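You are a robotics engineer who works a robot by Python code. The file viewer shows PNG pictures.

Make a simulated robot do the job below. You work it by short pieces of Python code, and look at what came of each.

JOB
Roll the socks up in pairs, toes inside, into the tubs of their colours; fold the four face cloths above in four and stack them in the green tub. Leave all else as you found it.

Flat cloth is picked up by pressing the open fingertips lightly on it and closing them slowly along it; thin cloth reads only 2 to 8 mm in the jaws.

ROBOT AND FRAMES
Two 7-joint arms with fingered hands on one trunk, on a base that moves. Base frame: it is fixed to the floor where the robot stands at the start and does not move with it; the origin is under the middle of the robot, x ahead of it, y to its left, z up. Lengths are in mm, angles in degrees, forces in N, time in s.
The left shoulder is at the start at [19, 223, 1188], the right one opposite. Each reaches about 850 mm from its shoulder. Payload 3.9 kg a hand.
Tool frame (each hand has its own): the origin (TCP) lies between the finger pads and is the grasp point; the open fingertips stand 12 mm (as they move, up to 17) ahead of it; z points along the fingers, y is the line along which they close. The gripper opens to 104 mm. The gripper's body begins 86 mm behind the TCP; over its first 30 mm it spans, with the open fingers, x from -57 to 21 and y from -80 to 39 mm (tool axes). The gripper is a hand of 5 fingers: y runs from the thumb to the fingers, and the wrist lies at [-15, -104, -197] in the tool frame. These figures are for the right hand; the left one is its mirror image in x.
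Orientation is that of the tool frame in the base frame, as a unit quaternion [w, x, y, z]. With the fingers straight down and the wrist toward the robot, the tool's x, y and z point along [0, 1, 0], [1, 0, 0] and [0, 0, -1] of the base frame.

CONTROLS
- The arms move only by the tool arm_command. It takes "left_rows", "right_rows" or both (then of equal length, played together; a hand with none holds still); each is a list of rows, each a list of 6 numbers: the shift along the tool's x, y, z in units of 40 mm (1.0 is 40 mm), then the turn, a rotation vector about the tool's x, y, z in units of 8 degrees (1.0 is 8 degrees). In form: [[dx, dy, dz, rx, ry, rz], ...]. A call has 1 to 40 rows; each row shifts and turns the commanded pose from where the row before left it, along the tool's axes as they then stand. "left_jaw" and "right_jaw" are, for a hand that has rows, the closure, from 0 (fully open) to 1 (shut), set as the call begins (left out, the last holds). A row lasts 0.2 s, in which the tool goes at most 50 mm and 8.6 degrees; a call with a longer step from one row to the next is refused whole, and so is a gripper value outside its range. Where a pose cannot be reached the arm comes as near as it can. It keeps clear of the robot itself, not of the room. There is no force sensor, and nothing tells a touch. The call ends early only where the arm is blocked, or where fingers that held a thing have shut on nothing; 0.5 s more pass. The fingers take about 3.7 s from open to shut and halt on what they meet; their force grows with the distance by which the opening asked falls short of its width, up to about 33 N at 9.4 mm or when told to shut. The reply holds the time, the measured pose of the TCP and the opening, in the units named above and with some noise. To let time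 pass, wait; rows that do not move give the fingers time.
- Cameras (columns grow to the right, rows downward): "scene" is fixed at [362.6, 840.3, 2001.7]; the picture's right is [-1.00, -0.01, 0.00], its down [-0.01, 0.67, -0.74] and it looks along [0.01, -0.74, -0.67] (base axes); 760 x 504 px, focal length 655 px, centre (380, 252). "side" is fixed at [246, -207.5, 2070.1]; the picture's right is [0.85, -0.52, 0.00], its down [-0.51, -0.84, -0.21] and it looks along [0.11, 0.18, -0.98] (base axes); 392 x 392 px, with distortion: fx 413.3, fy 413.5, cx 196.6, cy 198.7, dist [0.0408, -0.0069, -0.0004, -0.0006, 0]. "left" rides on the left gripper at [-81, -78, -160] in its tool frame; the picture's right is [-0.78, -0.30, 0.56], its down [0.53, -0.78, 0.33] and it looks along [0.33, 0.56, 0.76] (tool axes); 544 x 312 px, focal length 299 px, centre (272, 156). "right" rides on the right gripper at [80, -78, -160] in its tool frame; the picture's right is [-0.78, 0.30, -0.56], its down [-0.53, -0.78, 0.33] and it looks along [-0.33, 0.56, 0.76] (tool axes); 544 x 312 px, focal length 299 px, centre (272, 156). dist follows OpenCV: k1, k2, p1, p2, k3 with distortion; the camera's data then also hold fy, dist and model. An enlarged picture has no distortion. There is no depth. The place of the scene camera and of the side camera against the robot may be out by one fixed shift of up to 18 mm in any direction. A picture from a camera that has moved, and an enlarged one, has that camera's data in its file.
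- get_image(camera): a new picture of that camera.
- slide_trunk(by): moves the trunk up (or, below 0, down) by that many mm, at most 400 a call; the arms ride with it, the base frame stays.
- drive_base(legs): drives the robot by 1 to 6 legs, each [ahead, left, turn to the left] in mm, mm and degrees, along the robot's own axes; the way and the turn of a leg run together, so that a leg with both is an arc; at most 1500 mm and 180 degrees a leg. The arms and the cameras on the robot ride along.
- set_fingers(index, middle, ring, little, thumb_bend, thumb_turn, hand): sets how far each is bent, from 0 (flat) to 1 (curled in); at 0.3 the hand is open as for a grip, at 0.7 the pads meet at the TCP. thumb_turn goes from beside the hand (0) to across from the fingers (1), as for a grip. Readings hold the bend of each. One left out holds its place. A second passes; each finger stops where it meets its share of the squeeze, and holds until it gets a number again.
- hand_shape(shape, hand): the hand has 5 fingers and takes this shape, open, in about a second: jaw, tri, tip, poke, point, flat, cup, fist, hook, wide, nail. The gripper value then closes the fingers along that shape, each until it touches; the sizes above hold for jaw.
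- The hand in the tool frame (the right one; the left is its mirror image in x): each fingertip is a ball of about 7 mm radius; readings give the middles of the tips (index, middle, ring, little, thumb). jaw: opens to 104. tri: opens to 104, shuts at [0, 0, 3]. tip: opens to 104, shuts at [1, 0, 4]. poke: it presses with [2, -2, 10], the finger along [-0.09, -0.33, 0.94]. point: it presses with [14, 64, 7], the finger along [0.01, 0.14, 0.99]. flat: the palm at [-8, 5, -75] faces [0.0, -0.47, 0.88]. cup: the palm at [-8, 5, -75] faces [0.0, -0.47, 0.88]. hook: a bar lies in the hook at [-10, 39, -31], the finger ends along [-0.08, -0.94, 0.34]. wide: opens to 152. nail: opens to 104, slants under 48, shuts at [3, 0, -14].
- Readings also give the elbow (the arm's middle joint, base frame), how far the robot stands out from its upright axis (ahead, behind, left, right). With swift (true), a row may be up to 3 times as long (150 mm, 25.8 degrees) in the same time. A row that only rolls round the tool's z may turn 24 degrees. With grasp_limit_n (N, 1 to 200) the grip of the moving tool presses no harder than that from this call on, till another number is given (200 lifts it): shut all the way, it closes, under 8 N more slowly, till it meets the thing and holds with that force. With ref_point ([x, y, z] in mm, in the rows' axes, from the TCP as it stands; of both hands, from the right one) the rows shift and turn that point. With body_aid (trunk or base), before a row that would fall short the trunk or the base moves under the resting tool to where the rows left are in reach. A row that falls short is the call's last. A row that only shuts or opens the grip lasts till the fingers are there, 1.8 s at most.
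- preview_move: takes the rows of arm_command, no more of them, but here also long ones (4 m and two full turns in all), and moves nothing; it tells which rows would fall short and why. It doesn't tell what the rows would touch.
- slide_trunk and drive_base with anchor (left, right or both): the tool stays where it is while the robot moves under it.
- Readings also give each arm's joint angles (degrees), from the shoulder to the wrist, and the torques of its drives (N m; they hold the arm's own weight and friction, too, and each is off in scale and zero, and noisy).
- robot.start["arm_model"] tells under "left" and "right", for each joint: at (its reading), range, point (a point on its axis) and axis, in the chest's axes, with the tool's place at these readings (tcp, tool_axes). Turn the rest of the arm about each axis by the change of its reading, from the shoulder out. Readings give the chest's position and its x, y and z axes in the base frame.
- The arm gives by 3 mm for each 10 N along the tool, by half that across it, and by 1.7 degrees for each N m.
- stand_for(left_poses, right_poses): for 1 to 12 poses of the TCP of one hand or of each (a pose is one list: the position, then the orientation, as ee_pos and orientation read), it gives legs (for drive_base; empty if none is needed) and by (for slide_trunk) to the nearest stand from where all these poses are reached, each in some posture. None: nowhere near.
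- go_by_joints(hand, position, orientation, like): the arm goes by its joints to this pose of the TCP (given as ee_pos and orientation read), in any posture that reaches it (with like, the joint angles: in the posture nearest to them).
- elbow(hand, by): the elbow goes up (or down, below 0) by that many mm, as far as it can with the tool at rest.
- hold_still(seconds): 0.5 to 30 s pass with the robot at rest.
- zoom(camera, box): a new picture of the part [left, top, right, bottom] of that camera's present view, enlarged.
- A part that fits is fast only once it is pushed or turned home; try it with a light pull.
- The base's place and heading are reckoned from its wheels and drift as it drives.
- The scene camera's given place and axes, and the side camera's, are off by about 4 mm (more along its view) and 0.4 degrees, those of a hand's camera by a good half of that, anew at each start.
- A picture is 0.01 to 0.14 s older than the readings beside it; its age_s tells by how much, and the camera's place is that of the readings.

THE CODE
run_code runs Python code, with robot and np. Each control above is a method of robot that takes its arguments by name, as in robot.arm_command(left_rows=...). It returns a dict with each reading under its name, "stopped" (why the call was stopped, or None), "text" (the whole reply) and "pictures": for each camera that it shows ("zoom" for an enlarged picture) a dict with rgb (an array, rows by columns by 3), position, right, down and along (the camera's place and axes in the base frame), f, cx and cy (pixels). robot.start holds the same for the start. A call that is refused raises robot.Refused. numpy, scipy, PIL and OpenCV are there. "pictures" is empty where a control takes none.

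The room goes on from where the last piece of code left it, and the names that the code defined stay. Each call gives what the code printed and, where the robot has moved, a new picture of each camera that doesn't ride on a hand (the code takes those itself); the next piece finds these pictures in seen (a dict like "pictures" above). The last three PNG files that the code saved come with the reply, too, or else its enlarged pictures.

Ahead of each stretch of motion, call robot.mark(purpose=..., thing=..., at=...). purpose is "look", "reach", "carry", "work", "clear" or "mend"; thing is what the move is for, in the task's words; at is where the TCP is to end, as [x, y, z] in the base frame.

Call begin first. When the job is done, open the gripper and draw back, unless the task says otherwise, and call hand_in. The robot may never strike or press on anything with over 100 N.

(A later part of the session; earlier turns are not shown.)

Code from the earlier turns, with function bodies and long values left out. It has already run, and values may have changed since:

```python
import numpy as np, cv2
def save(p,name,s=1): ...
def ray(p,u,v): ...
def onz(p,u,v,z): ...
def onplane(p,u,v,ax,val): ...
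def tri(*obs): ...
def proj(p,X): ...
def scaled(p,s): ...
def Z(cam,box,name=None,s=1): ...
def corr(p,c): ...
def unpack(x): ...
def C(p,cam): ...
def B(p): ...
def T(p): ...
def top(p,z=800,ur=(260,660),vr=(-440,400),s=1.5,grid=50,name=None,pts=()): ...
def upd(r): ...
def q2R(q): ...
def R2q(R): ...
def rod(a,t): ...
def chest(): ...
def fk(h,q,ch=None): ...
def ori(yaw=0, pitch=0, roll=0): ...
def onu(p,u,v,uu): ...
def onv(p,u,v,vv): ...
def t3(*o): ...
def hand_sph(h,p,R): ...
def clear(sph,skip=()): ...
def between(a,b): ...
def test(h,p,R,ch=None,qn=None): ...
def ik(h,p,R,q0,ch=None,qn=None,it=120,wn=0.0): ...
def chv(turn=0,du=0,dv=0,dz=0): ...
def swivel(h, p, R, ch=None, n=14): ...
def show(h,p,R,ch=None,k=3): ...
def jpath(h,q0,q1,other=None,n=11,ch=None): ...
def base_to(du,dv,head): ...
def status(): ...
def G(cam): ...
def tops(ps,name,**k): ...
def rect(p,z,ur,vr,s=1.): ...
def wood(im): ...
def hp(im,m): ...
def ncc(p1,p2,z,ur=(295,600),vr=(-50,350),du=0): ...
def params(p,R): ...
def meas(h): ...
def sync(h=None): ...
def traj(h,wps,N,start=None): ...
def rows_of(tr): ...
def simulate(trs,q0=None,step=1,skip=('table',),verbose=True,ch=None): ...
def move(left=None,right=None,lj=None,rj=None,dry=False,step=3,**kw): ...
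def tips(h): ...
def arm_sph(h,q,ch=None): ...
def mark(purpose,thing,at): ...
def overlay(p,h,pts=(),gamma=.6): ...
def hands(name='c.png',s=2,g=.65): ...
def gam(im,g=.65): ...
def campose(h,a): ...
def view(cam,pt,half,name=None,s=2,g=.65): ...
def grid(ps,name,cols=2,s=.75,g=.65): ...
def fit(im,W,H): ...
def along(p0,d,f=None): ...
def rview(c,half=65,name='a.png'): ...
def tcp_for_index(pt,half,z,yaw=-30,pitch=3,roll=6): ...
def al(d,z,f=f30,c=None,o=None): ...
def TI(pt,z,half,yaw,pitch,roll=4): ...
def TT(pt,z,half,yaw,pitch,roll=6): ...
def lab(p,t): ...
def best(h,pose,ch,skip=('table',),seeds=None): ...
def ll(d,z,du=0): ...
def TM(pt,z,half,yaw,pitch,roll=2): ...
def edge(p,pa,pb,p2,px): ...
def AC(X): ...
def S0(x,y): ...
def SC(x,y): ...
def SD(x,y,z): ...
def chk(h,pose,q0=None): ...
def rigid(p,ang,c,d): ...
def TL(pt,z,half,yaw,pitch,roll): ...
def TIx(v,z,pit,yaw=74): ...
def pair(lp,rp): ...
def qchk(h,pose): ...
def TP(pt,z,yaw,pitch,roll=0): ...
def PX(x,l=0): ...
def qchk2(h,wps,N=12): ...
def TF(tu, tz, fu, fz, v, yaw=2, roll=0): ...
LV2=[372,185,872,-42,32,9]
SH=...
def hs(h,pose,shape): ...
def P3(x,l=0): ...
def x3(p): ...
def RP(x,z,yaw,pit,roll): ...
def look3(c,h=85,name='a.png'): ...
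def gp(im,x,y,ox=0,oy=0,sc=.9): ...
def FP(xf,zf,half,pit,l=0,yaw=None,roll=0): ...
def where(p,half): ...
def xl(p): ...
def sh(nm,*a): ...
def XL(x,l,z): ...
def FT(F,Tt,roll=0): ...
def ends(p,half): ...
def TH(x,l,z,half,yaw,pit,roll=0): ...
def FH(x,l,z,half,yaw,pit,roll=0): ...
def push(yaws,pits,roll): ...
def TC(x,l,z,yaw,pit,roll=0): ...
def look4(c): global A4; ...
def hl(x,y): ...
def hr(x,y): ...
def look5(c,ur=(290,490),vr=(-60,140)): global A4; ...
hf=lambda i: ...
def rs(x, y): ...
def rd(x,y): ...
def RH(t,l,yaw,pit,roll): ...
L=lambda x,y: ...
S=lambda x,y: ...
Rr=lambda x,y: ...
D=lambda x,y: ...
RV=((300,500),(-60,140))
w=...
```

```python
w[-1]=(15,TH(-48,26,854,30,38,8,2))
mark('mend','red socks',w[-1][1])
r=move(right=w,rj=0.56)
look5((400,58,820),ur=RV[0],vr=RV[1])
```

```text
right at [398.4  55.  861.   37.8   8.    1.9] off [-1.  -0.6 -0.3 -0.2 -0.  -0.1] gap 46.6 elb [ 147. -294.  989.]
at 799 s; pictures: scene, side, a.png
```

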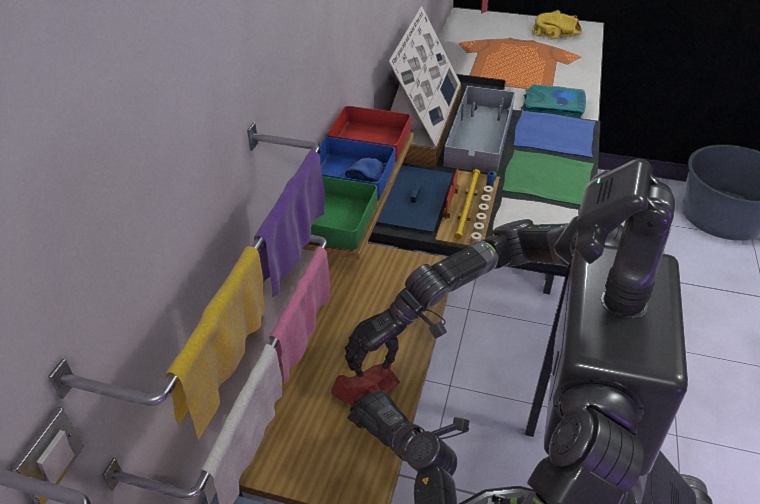

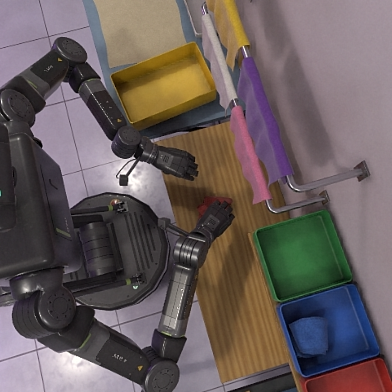

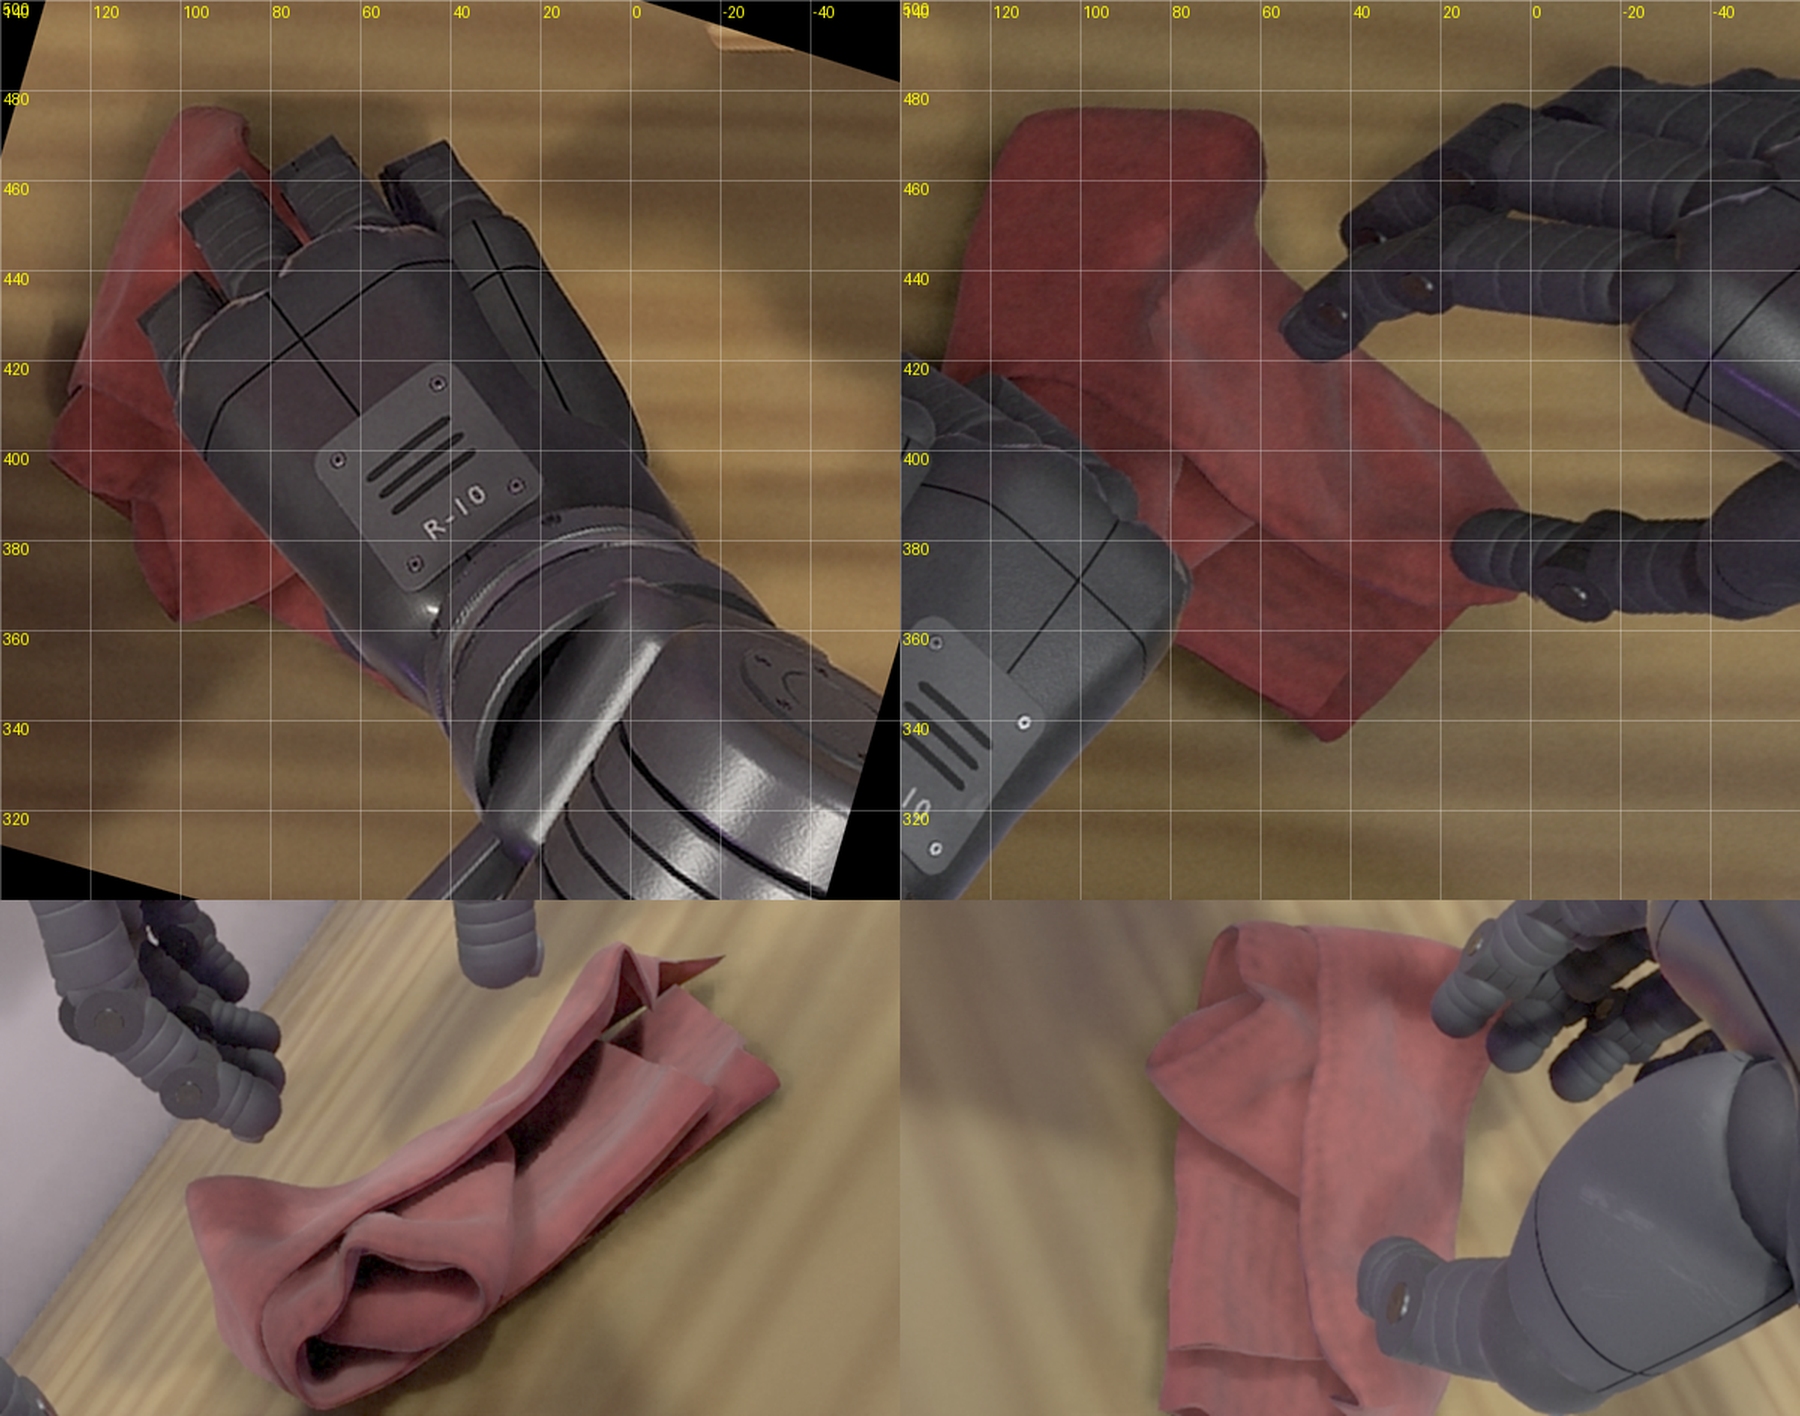

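```python
sh('B nose end',hl(482,1310),hr(1147,1068),rd(177,620))
sh('B nose at A edge',hl(513,1150),hr(1298,1197),rs(1257,522))
sh('A tip',hl(724,957),rs(1522,598))
sh('A near cuff',hl(779,1082),rs(1327,740),hr(1162,1410))
sh('B near cuff',hl(712,1085),hr(1170,1348))
sh('fold near B',hl(305,1400),hr(1232,927),rd(52,455))
sh('fold near A',hr(1315,928),rd(70,390))
sh('fold far',hl(188,1185),rd(205,108),rs(1130,110))
print(xl(tips('right')[4]),xl(tips('right')[0]),xl(tips('right')[1]))
a,s,l,b=look3((395,50,820),55)
```

```text
B nose end [363. 100. 818.] [-11.  78. 818.] [1.7, 0.7, 1.6]
B nose at A edge [384.  58. 816.] [-28.  34. 816.] [3.3, 1.2, 4.3]
A tip [366.  -3. 810.] [-85.   6. 810.] [3.0, 3.0]
A near cuff [339.  34. 803.] [-76.  51. 803.] [2.2, 3.9, 2.1]
B near cuff [343.  43. 816.] [-67.  54. 816.] [0.5, 0.5]
fold near B [400. 128. 820.] [ 34.  70. 820.] [1.1, 1.7, 1.5]
fold near A [411. 117. 838.] [ 34.  55. 838.] [2.4, 2.4]
fold far [470.  90. 838.] [ 54.  -7. 838.] [13.6, 2.1, 13.6]
[-50.  27. 854.] [ 11.  23. 861.] [  8.   6. 861.]
at 799 s; pictures: a.png
```

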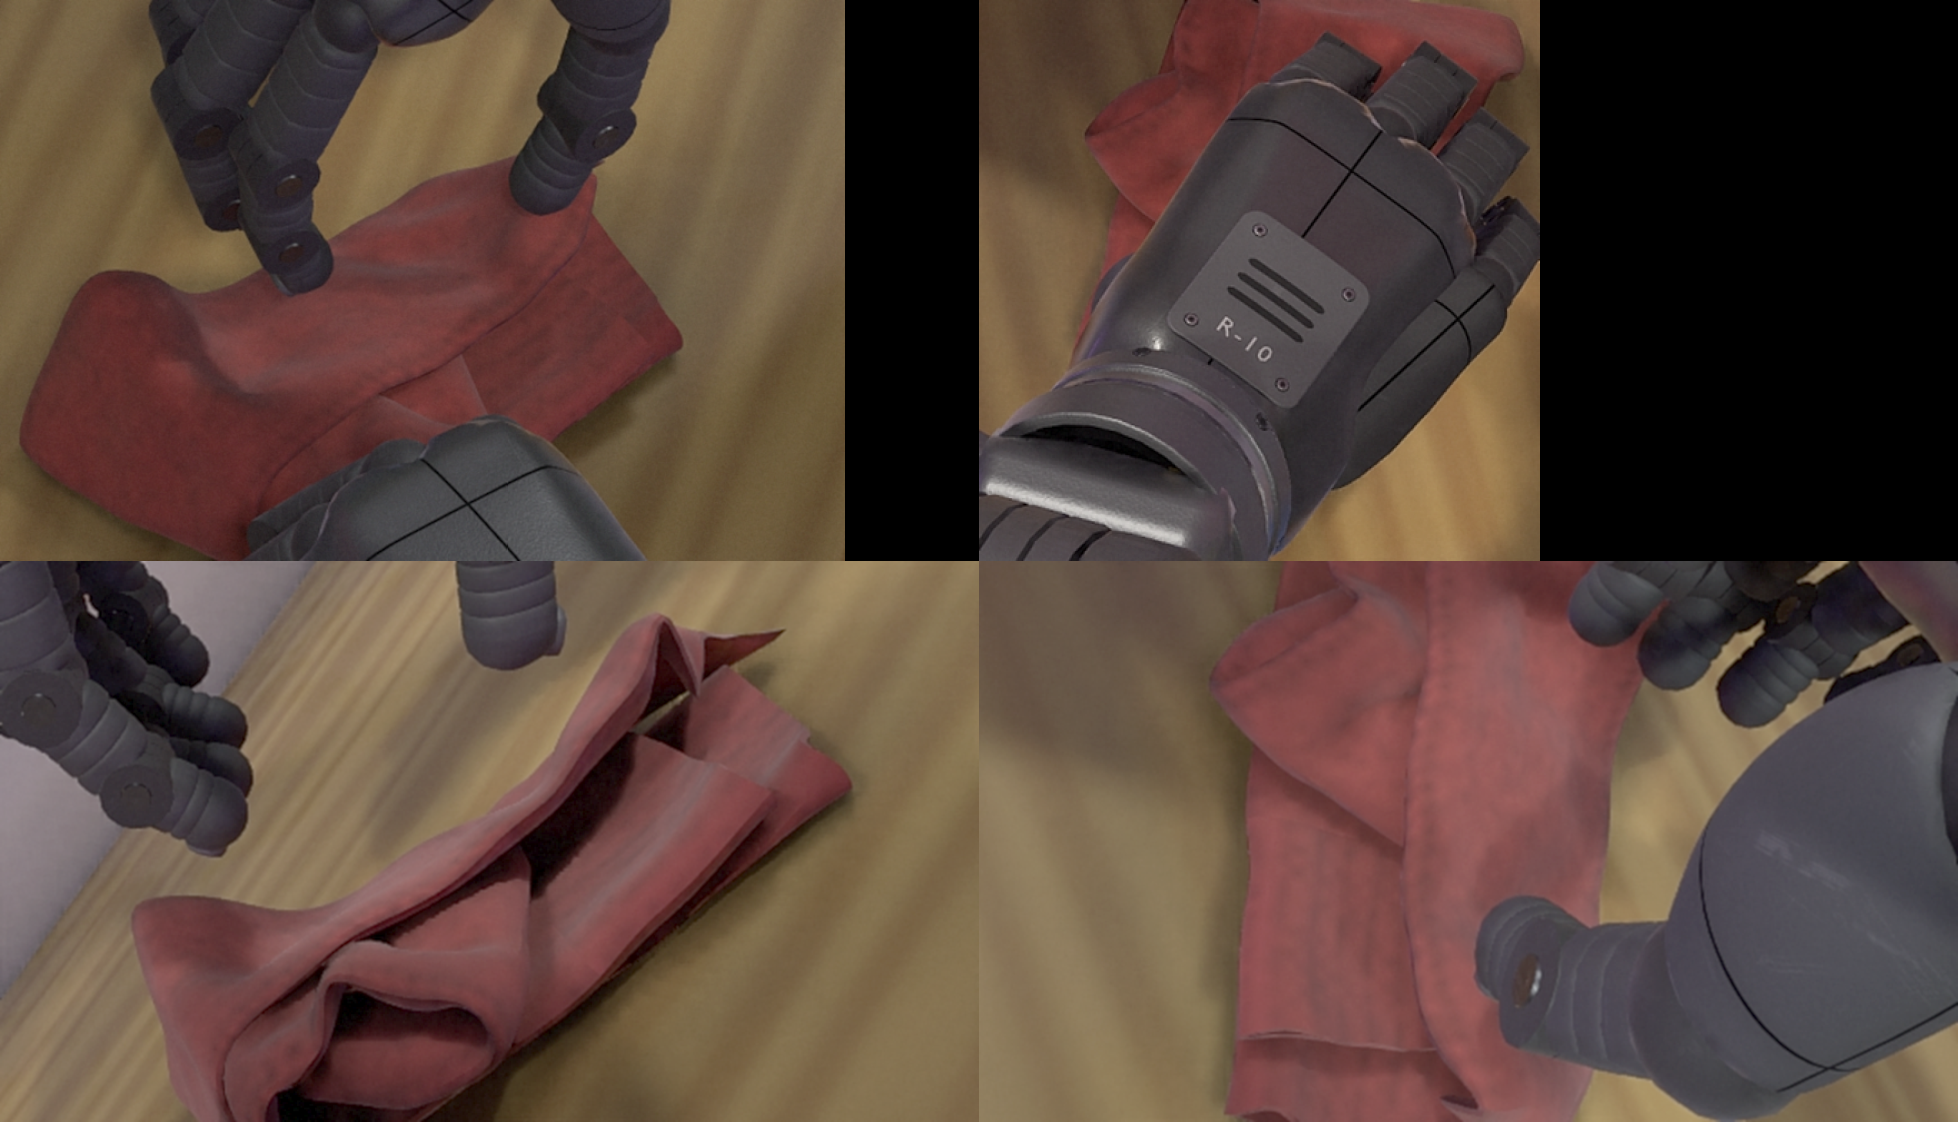

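```python
def curve(pa,ptsa,pb,ptsb,zr=(800,900)):
    out=[];P=np.array([q[1:] for q in ptsb],float);P=np.vstack([np.linspace(P[i],P[i+1],30) for i in range(len(P)-1)])
    for q in ptsa:
        bst=None
        for z in np.arange(*zr,0.5):
            X=onz(*q,z);e=np.linalg.norm(P-np.array(proj(pb,X)),axis=1).min()
            if bst is None or e<bst[0]:bst=(e,T(X))
        out.append(bst)
    return out
L=lambda x,y:gp(l,x,y,0,562);S=lambda x,y:gp(a,x,y,0,0);Rr=lambda x,y:gp(b,x,y,979,562);D=lambda x,y:gp(s,x,y,979,0)
eR=[Rr(*p) for p in[(1432,565),(1428,640),(1412,740),(1403,850),(1412,950),(1440,1050),(1475,1110)]]
eS=[S(*p) for p in[(255,510),(290,455),(380,395),(462,353),(530,295),(575,245),(597,190)]]
for e,X in curve(a,eS,b,eR): print(round(e,1),xl(X))
for p in[(400,925),(480,870),(550,810),(600,755),(640,700)]:
    print(p,[(round(e,1),xl(X)) for e,X in curve(l,[L(*p)],b,eR)])
print('far edge',[xl(T(onz(*Rr(*p),820))) for p in[(1640,690),(1612,780),(1600,900)]])
```

```text
41.1 [ 33.  41. 800.]
8.5 [ 18.  32. 800.]
1.8 [ -8.  29. 800.]
21.0 [-27.  33. 808.]
28.5 [-39.  45. 835.]
20.9 [-46.  52. 856.]
0.4 [-43.  67. 894.]
(400, 925) [(np.float64(1.1), array([ -7.,  41., 828.]))]
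(480, 870) [(np.float64(1.6), array([-23.,  38., 826.]))]
(550, 810) [(np.float64(2.1), array([-39.,  36., 826.]))]
(600, 755) [(np.float64(1.5), array([-51.,  32., 828.]))]
(640, 700) [(np.float64(1.4), array([-61.,  26., 828.]))]
far edge [array([ 24., -17., 820.]), array([ -1., -11., 820.]), array([-28., -11., 820.])]
at 799 s; pictures: none, as the robot has not moved
```

```python
h=30
w=[(2,TH(-47,12,840,h,40,14,2)),(5,TH(-47,12,824,h,41,20,2)),(9,TH(-47,37,823,h,42,20,2))]
for k,p in w:print(np.round(p,1),ends(p,h))
tr=move(right=w,dry=True,step=4)
mark('mend','red socks',w[-1][1])
r=move(right=w)
a,s,l,b=look3((390,60,820),55)
```

```text
[408.9  46.9 850.4  40.   14.    2. ] [array([ 11.,   5., 854.]), array([-47.,  12., 840.])]
[407.7  46.5 837.3  41.   20.    2. ] [array([  9.,   6., 844.]), array([-47.,  12., 824.])]
[389.1  63.9 836.3  42.   20.    2. ] [array([  9.,  32., 843.]), array([-47.,  37., 823.])]
max step 9.3 3.8
 0 r [ 38  42 -54 118  38 -60  25] e0 [(85, 'lowcloth', 'kn'), (93, 'shelf', 'flange')] | (69, 'fm', 'kn')
 4 r [ 30  46 -53 116  35 -39  20] e0 [(103, 'lowcloth', 'kn'), (121, 'shelf', 'heel')] | (86, 'fm', 'kn')
 8 r [ 27  45 -53 118  31 -39  21] e0 [(115, 'lowcloth', 'kn'), (136, 'shelf', 'heel')] | (69, 'fm', 'fm')
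 9 r [ 27  45 -53 118  31 -40  22] e0 [(117, 'lowcloth', 'kn'), (138, 'shelf', 'heel')] | (66, 'fm', 'fm')
every row is in reach
right fingertips at the last pose, as now bent (base frame): [[414.0, -22.0, 843.0], [422.0, -37.0, 842.0], [429.0, -53.0, 845.0], [434.0, -68.0, 857.0], [365.0, -53.0, 823.0]]
right at [387.   63.8 836.3  42.2  20.    1.8] off [-2.1 -0.1  0.   0.2  0.  -0.2] gap 46.6 elb [ 100. -308.  972.]
at 801 s; pictures: scene, side, a.png
```

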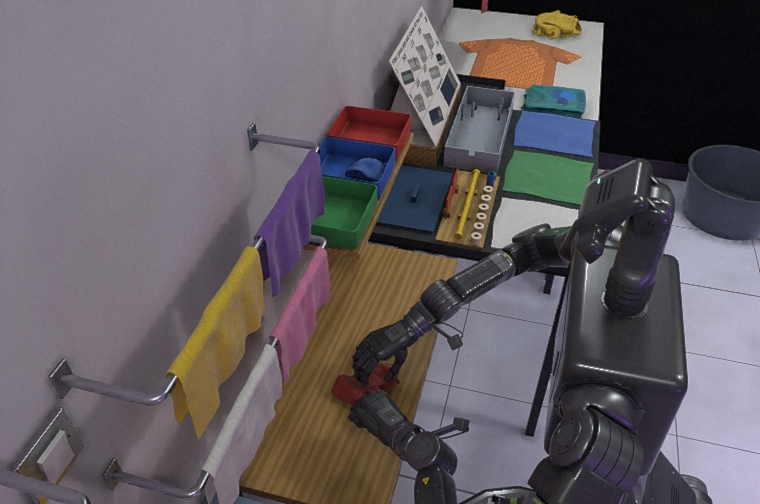

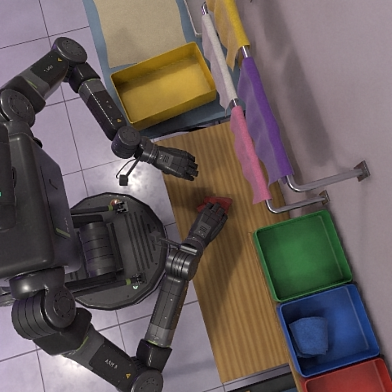

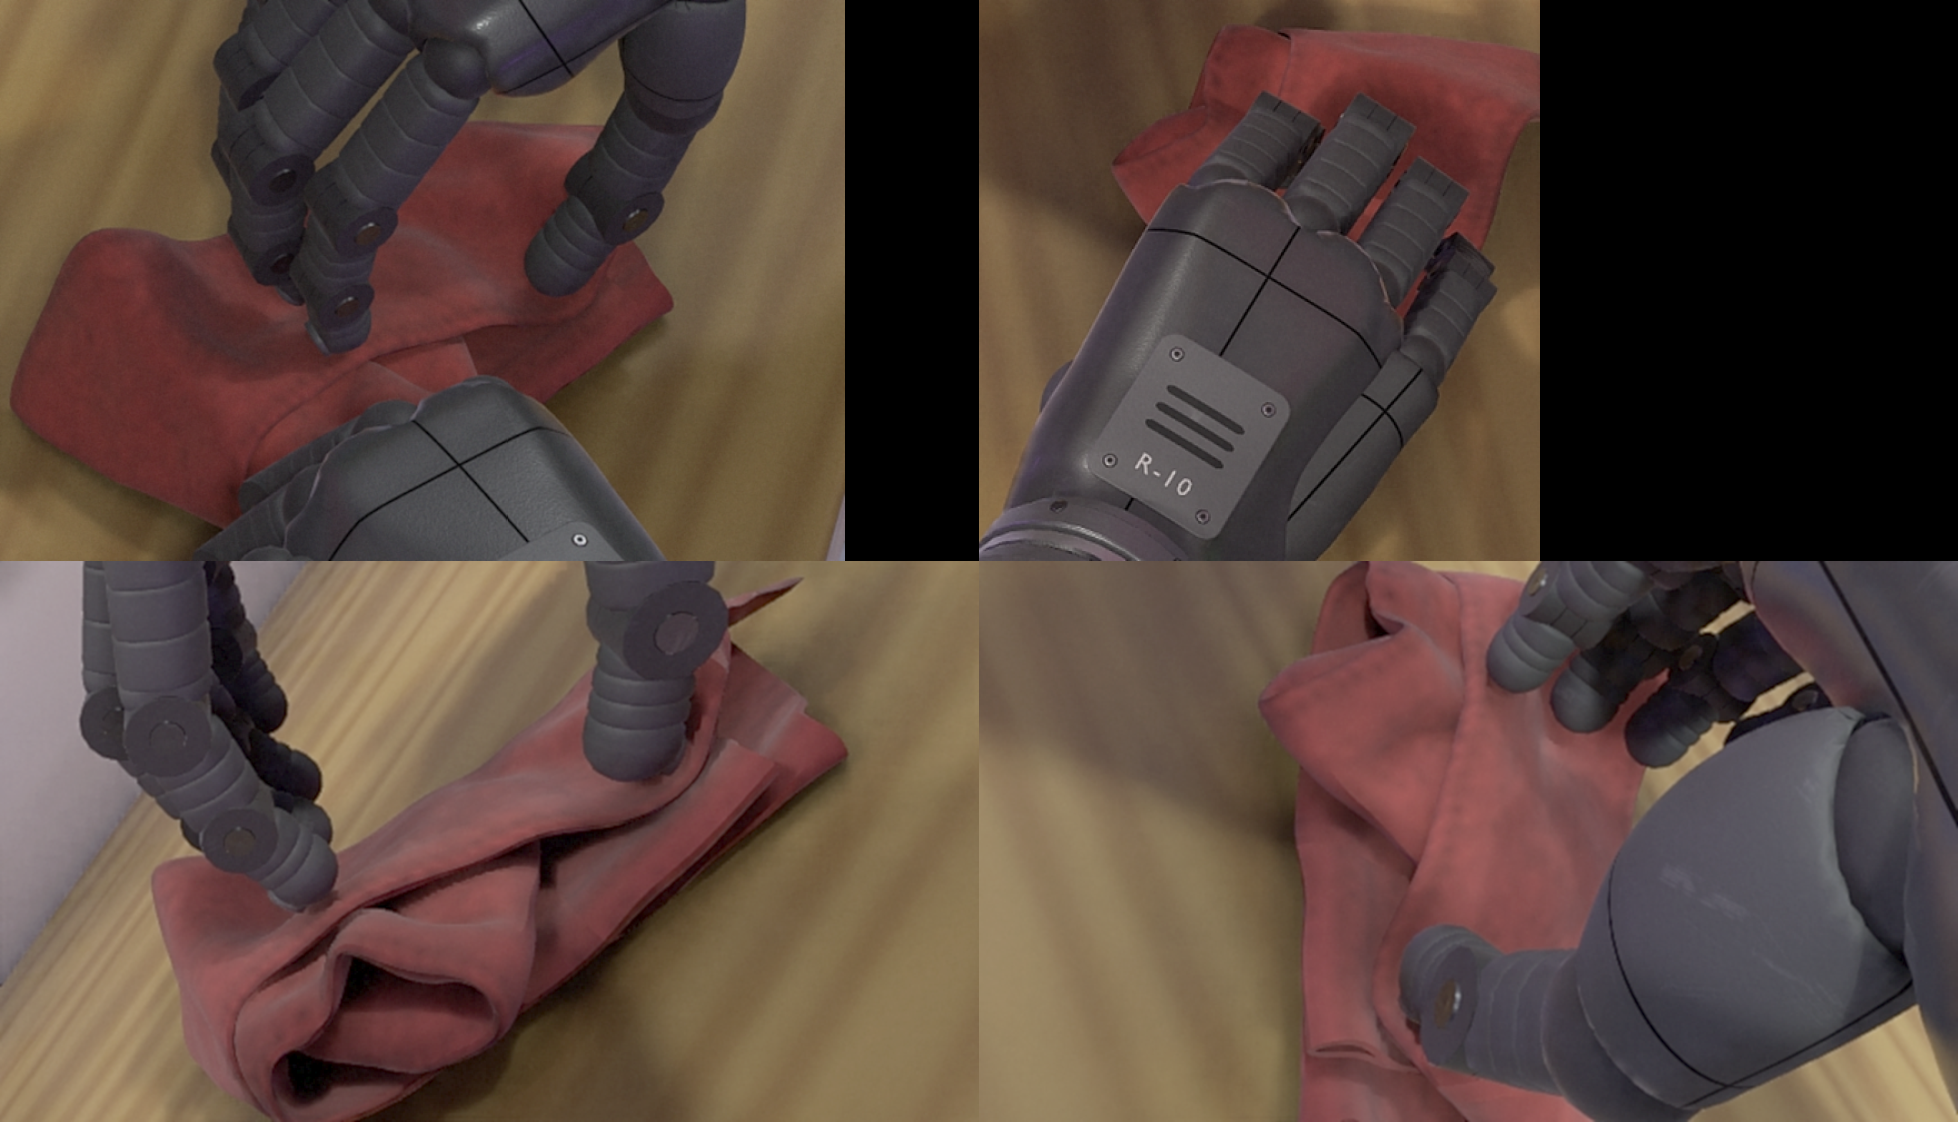

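```python
SH['open']=[(n_,s_) for n_,s_ in SH['shut'][:10]]+[('tip',[6,30,4,8]),('dip',[6,44,-13,9]),('pip',[6,50,-38,10]),('ph',[8,36,-54,11]),('pip',[-12,54,-36,10]),('tt',[0,-30,3,8]),('thm',[0,-41,-19,10]),('thm',[1,-46,-44,12]),('thb',[3,-44,-72,20])]
for rp in [(42,20,2),(42,24,12),(35,24,15),(30,28,15)]:
    R_=hs('right',TH(-47,33,815,30,*rp),'open')
    for lp in[(-42,32,9),(-42,42,9),(-55,42,9),(-42,44,20),(-60,44,18)]:
        L_=hs('left',TP(XL(-15,60,0)[:2],817,*lp),'poke');print(rp,lp,between(L_,R_),round((L_[0][:,2]-L_[1])[[i for i in range(19) if i!=10]].min()))
```

```text
(42, 20, 2) (-42, 32, 9) (16, 'pip', 'kn') 823
(42, 20, 2) (-42, 42, 9) (22, 'pip', 'kn') 815
(42, 20, 2) (-55, 42, 9) (21, 'pip', 'dip') 815
(42, 20, 2) (-42, 44, 20) (24, 'pip', 'kn') 811
(42, 20, 2) (-60, 44, 18) (24, 'tip', 'tip') 811
(42, 24, 12) (-42, 32, 9) (20, 'pip', 'dip') 823
(42, 24, 12) (-42, 42, 9) (25, 'tip', 'tip') 815
(42, 24, 12) (-55, 42, 9) (23, 'pip', 'dip') 815
(42, 24, 12) (-42, 44, 20) (25, 'tip', 'tip') 811
(42, 24, 12) (-60, 44, 18) (25, 'tip', 'tip') 811
(35, 24, 15) (-42, 32, 9) (26, 'tip', 'tt') 823
(35, 24, 15) (-42, 42, 9) (26, 'tip', 'tt') 815
(35, 24, 15) (-55, 42, 9) (26, 'tip', 'tt') 815
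(35, 24, 15) (-42, 44, 20) (26, 'tip', 'tt') 811
(35, 24, 15) (-60, 44, 18) (26, 'tip', 'tt') 811
(30, 28, 15) (-42, 32, 9) (26, 'tip', 'tt') 823
(30, 28, 15) (-42, 42, 9) (26, 'tip', 'tt') 815
(30, 28, 15) (-55, 42, 9) (26, 'tip', 'tt') 815
(30, 28, 15) (-42, 44, 20) (26, 'tip', 'tt') 811
(30, 28, 15) (-60, 44, 18) (26, 'tip', 'tt') 811
at 801 s; pictures: none, as the robot has not moved
```

```python
wr=[(3,TH(-47,34,816,30,42,25,9))]
wl=[(6,TP(XL(-5,98,0)[:2],820,-44,39,9)),(8,TP(XL(-6,88,0)[:2],817,-45,40,9)),(13,TP(XL(-12,63,0)[:2],818,-46,40,9))]
tr=move(left=wl,right=wr,dry=True,step=3)
```

```text
max step 19.5 4.1
 0 l [ 32  47 -70 128 -13 -44  56] e0 [(51, 'tray', 'fore'), (106, 'lowcloth', 'lit')] | r [ 27  45 -53 118  31 -40  22] e0 [(117, 'lowcloth', 'kn'), (138, 'shelf', 'heel')] | (65, 'fm', 'fm')
 3 l [ 26  42 -69 124 -24 -41  59] e0 [(38, 'tray', 'fore'), (78, 'ltable', 'fore')] | r [ 28  49 -56 114  42 -25  16] e0 [(123, 'lowcloth', 'kn'), (144, 'rtable', 'elb')] | (53, 'fm', 'fm')
 6 l [ 19  36 -68 118 -38 -36  63] e0 [(50, 'tray', 'fore'), (52, 'ltable', 'fore')] | r [ 28  49 -56 114  42 -25  16] e0 [(123, 'lowcloth', 'kn'), (144, 'rtable', 'elb')] | (39, 'fm', 'kn')
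 9 l [ 20  34 -68 115 -39 -33  64] e0 [(41, 'tray', 'fore'), (44, 'ltable', 'fore')] | r [ 28  49 -56 114  42 -25  16] e0 [(123, 'lowcloth', 'kn'), (144, 'rtable', 'elb')] | (27, 'fm', 'kn')
12 l [ 22  31 -69 112 -37 -33  63] e0 [(35, 'tray', 'fore'), (41, 'ltable', 'fore')] | r [ 28  49 -56 114  42 -25  16] e0 [(123, 'lowcloth', 'kn'), (144, 'rtable', 'elb')] | (12, 'fm', 'fm')
13 l [ 22  31 -69 112 -36 -33  63] e0 [(34, 'tray', 'fore'), (41, 'ltable', 'fore')] | r [ 28  49 -56 114  42 -25  16] e0 [(123, 'lowcloth', 'kn'), (144, 'rtable', 'elb')] | (10, 'fm', 'fm')
every row is in reach
left fingertips at the last pose, as now bent (base frame): [[380.0, -7.0, 815.0], [365.0, 26.0, 850.0], [374.0, 41.0, 857.0], [380.0, 52.0, 861.0], [356.0, 14.0, 845.0]]
right fingertips at the last pose, as now bent (base frame): [[414.0, -26.0, 841.0], [422.0, -40.0, 839.0], [430.0, -56.0, 839.0], [435.0, -72.0, 850.0], [367.0, -56.0, 816.0]]
at 801 s; pictures: scene, side
```

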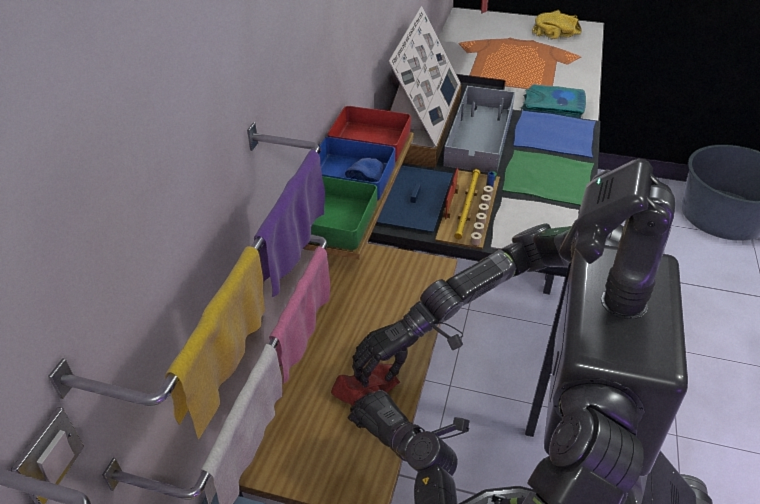

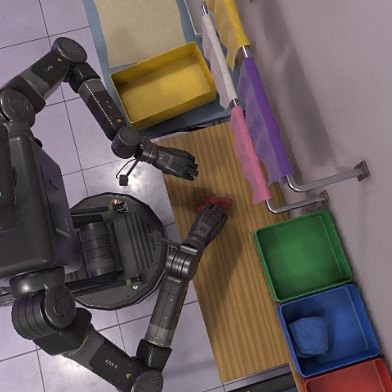

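```python
wl=[(5,TP(XL(-5,100,0)[:2],824,-44,39,9)),(7,TP(XL(-6,89,0)[:2],820.5,-45,40,9))]
mark('mend','red socks',wl[-1][1])
r=move(left=wl,right=wr)
print(xl(tips('left')[0]),xl(tips('right')[4]))
a,s,l,b=look3((375,85,820),50)
```

```text
left at [352.8 117.6 819.1 -45.1  39.9   8.9] off [-0.1  0.  -0.8 -0.1 -0.1 -0.1] gap 0.0 elb [ 76. 531. 923.]
right at [388.7  60.2 832.   42.   24.9   8.9] off [-1.9 -0.5  0.5 -0.  -0.1 -0.1] gap 46.6 elb [  96. -323.  988.]
[ -7.  95. 817.] [-49.  35. 816.]
at 803 s; pictures: scene, side, a.png
```

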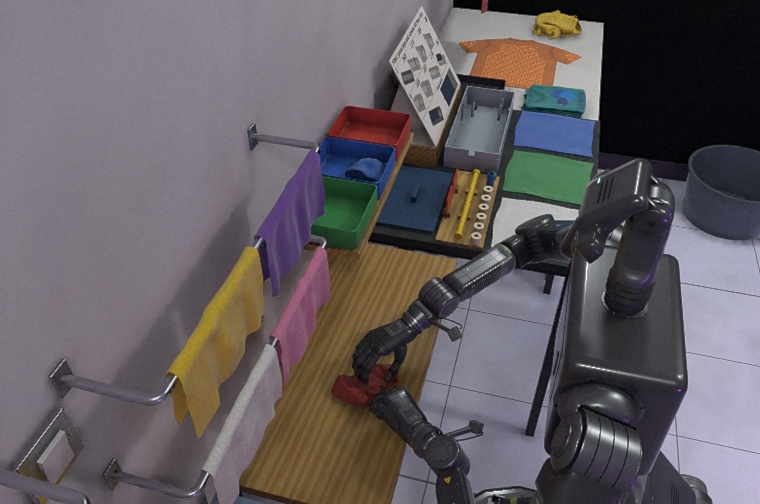

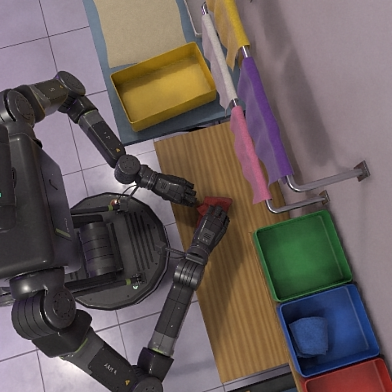

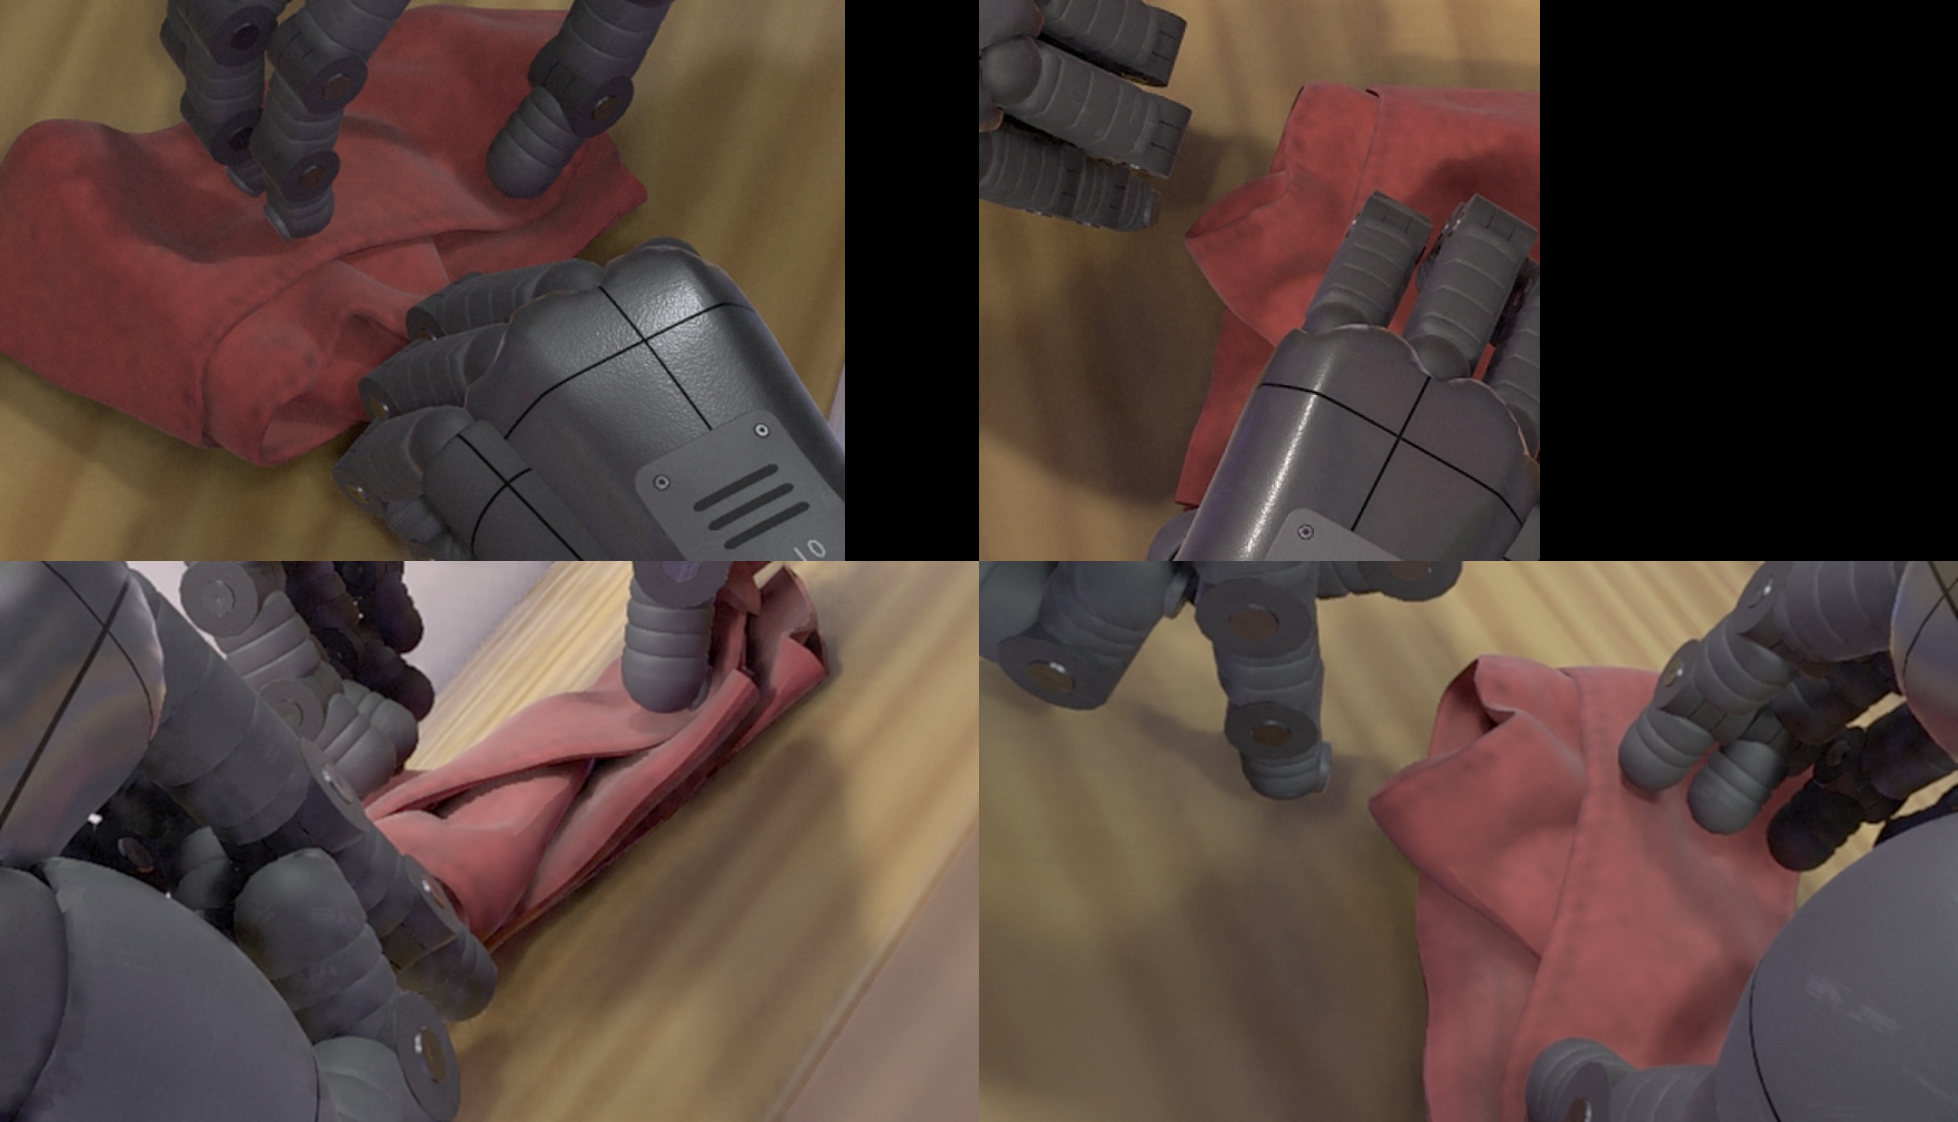

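```python
wl=[(2,TP(XL(-8,79,0)[:2],820.5,-45,40,9)),(7,TP(XL(-12,57,0)[:2],821.5,-46,40,9))]
mark('mend','red socks',wl[-1][1])
r=move(left=wl)
print(xl(tips('left')[0]),xl(tips('right')[4]))
a,s,l,b=look3((385,70,820),50)
```

```text
left at [372.2  91.4 819.4 -46.1  39.9   8.9] off [-0.1  0.  -1.5 -0.1 -0.1 -0.1] gap 0.0 elb [101. 509. 920.]
[-13.  63. 818.] [-49.  35. 816.]
at 805 s; pictures: scene, side, a.png
```

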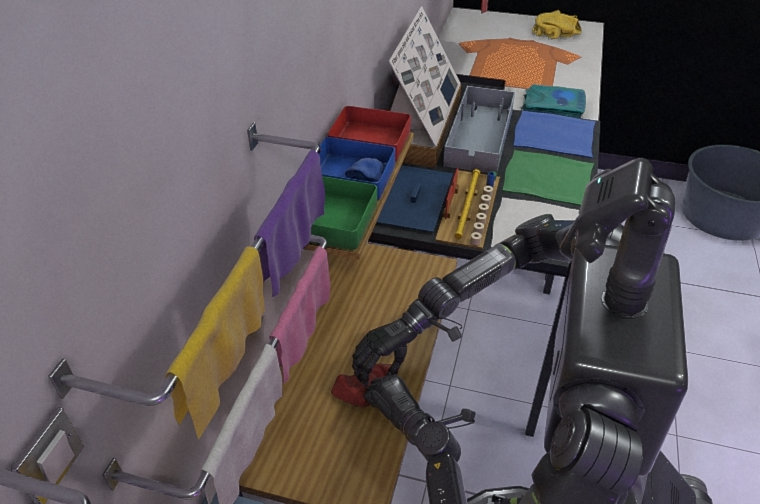

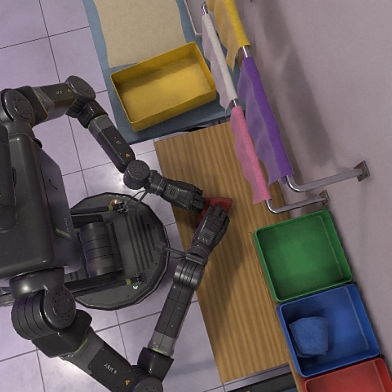

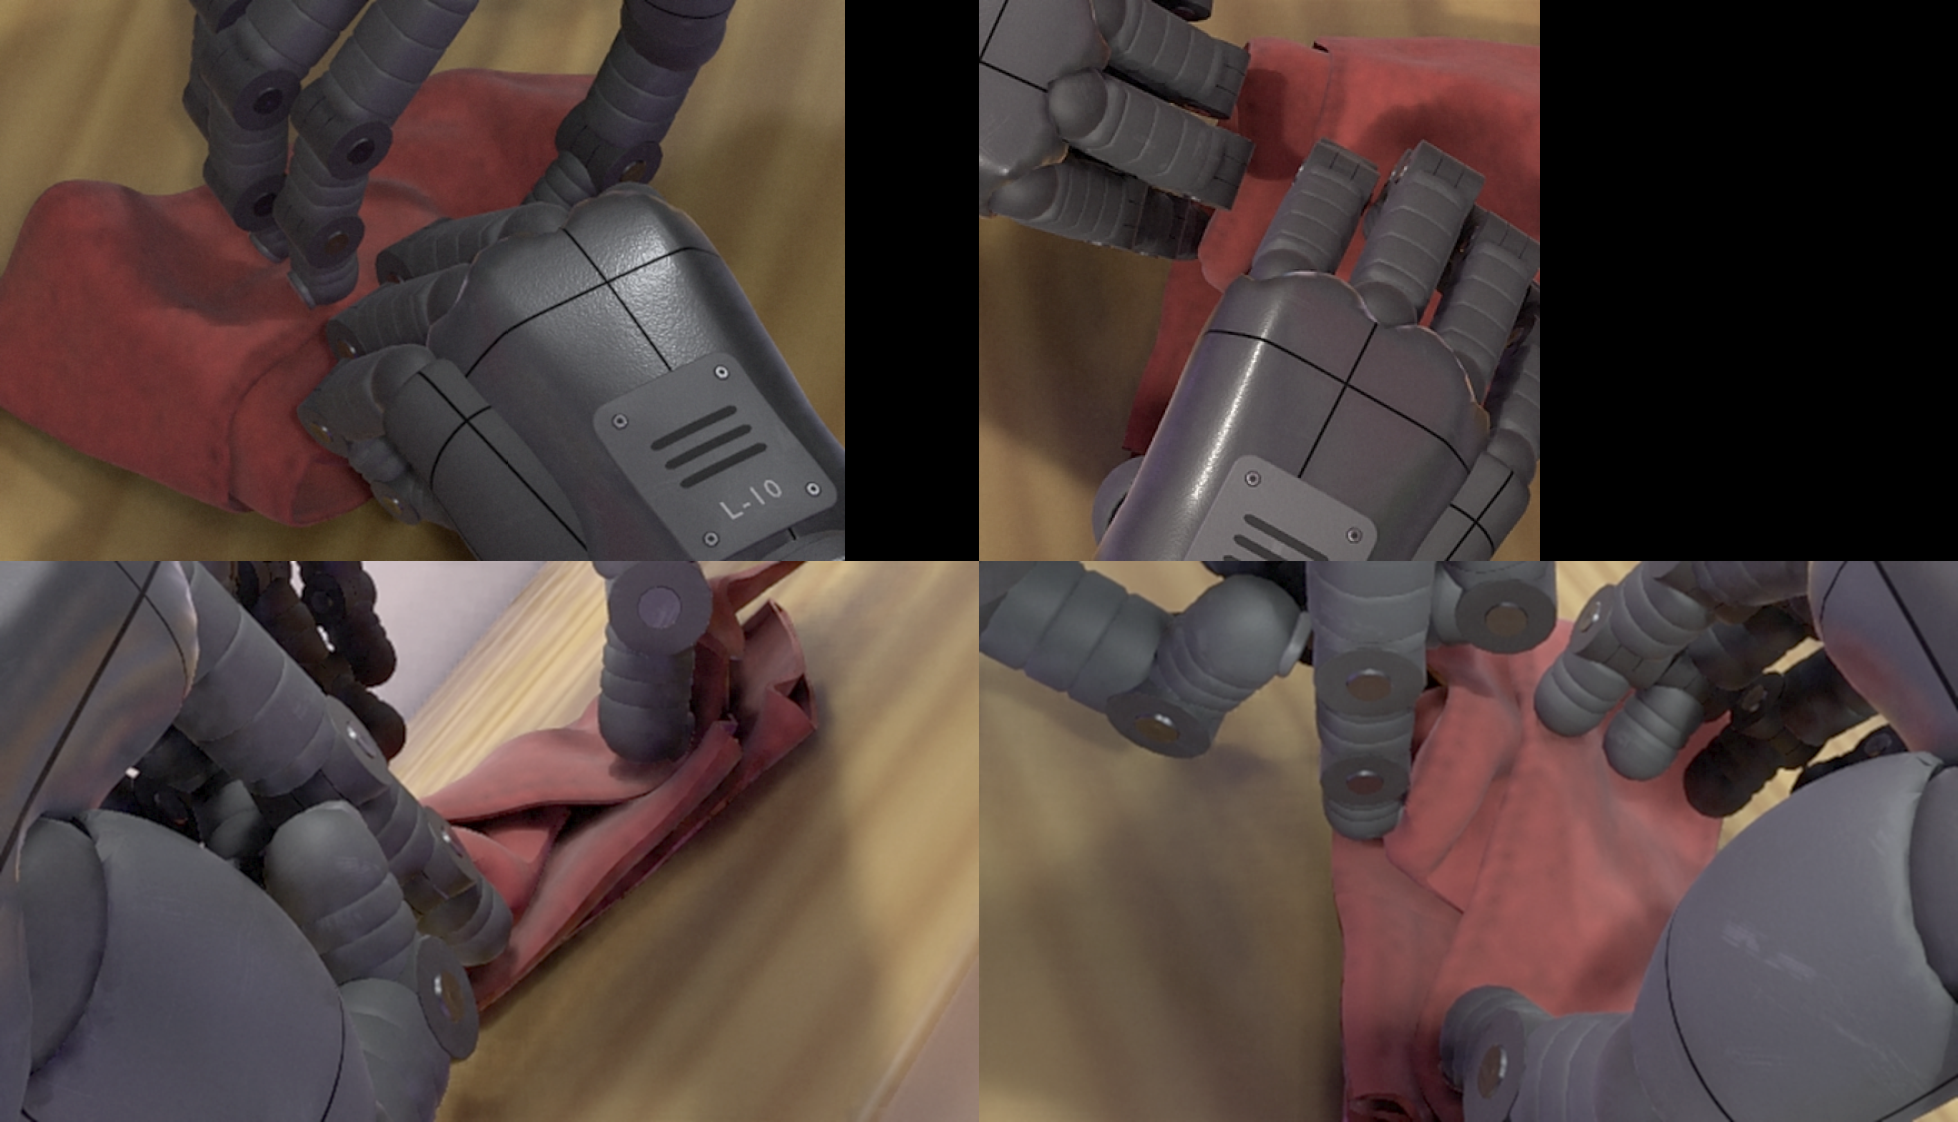

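```python
wr=[(4,TH(-48,33,817,30,41,7,6))]
wl=[(2,TP(XL(-12,59,0)[:2],821.5,-46,40,9)),(4,TP(XL(-11,72,0)[:2],823,-45,39,9)),(11,LV2)]
print(ends(wr[0][1],30))
tr=move(left=wl,right=wr,dry=True,step=2)
for i in range(0,8): print(i,between(hs('left',tr['left'][i],'poke'),hs('right',tr['right'][i],'open')))
```

```text
[array([ 11.,  27., 824.]), array([-48.,  33., 817.])]
max step 19.2 6.3
 0 l [ 23  30 -69 112 -35 -33  62] e0 [(33, 'tray', 'fore'), (43, 'ltable', 'fore')] | r [ 28  49 -56 113  42 -25  16] e0 [(123, 'lowcloth', 'kn'), (144, 'rtable', 'elb')] | (4, 'fm', 'fm')
 2 l [ 23  31 -69 112 -35 -33  62] e0 [(34, 'tray', 'fore'), (43, 'ltable', 'fore')] | r [ 33  46 -57 114  42 -39  19] e0 [(120, 'lowcloth', 'palm'), (124, 'shelf', 'wrist')] | (3, 'fm', 'kn')
 4 l [ 22  32 -69 115 -34 -36  61] e0 [(38, 'tray', 'fore'), (47, 'ltable', 'fore')] | r [ 38  42 -59 112  44 -51  21] e0 [(100, 'shelf', 'wrist'), (109, 'lowcloth', 'heel')] | (12, 'fm', 'kn')
 6 l [ 24  36 -70 119 -29 -39  59] e0 [(34, 'tray', 'fore'), (60, 'ltable', 'fore')] | r [ 38  42 -59 112  44 -51  21] e0 [(100, 'shelf', 'wrist'), (109, 'lowcloth', 'heel')] | (17, 'fm', 'kn')
 8 l [ 28  42 -70 124 -21 -42  57] e0 [(37, 'tray', 'fore'), (84, 'ltable', 'fore')] | r [ 38  42 -59 112  44 -51  21] e0 [(100, 'shelf', 'wrist'), (109, 'lowcloth', 'heel')] | (41, 'fm', 'kn')
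10 l [ 32  47 -70 127 -14 -43  56] e0 [(48, 'tray', 'fore'), (106, 'ltable', 'fore')] | r [ 38  42 -59 112  44 -51  21] e0 [(100, 'shelf', 'wrist'), (109, 'lowcloth', 'heel')] | (64, 'fm', 'kn')
11 l [ 32  47 -70 128 -13 -44  56] e0 [(51, 'tray', 'fore'), (106, 'lowcloth', 'lit')] | r [ 38  42 -59 112  44 -51  21] e0 [(100, 'shelf', 'wrist'), (109, 'lowcloth', 'heel')] | (68, 'fm', 'kn')
every row is in reach
left fingertips at the last pose, as now bent (base frame): [[408.0, 78.0, 869.0], [394.0, 106.0, 910.0], [402.0, 120.0, 917.0], [408.0, 131.0, 922.0], [385.0, 94.0, 903.0]]
right fingertips at the last pose, as now bent (base frame): [[419.0, -25.0, 824.0], [426.0, -41.0, 822.0], [433.0, -56.0, 824.0], [441.0, -71.0, 835.0], [367.0, -57.0, 817.0]]
0 (19, 'tip', 'tip')
1 (19, 'tip', 'tip')
2 (19, 'tip', 'tip')
3 (24, 'pip', 'kn')
4 (28, 'pip', 'kn')
5 (32, 'tip', 'tip')
6 (36, 'pip', 'kn')
7 (44, 'pip', 'kn')
at 805 s; pictures: scene, side
```

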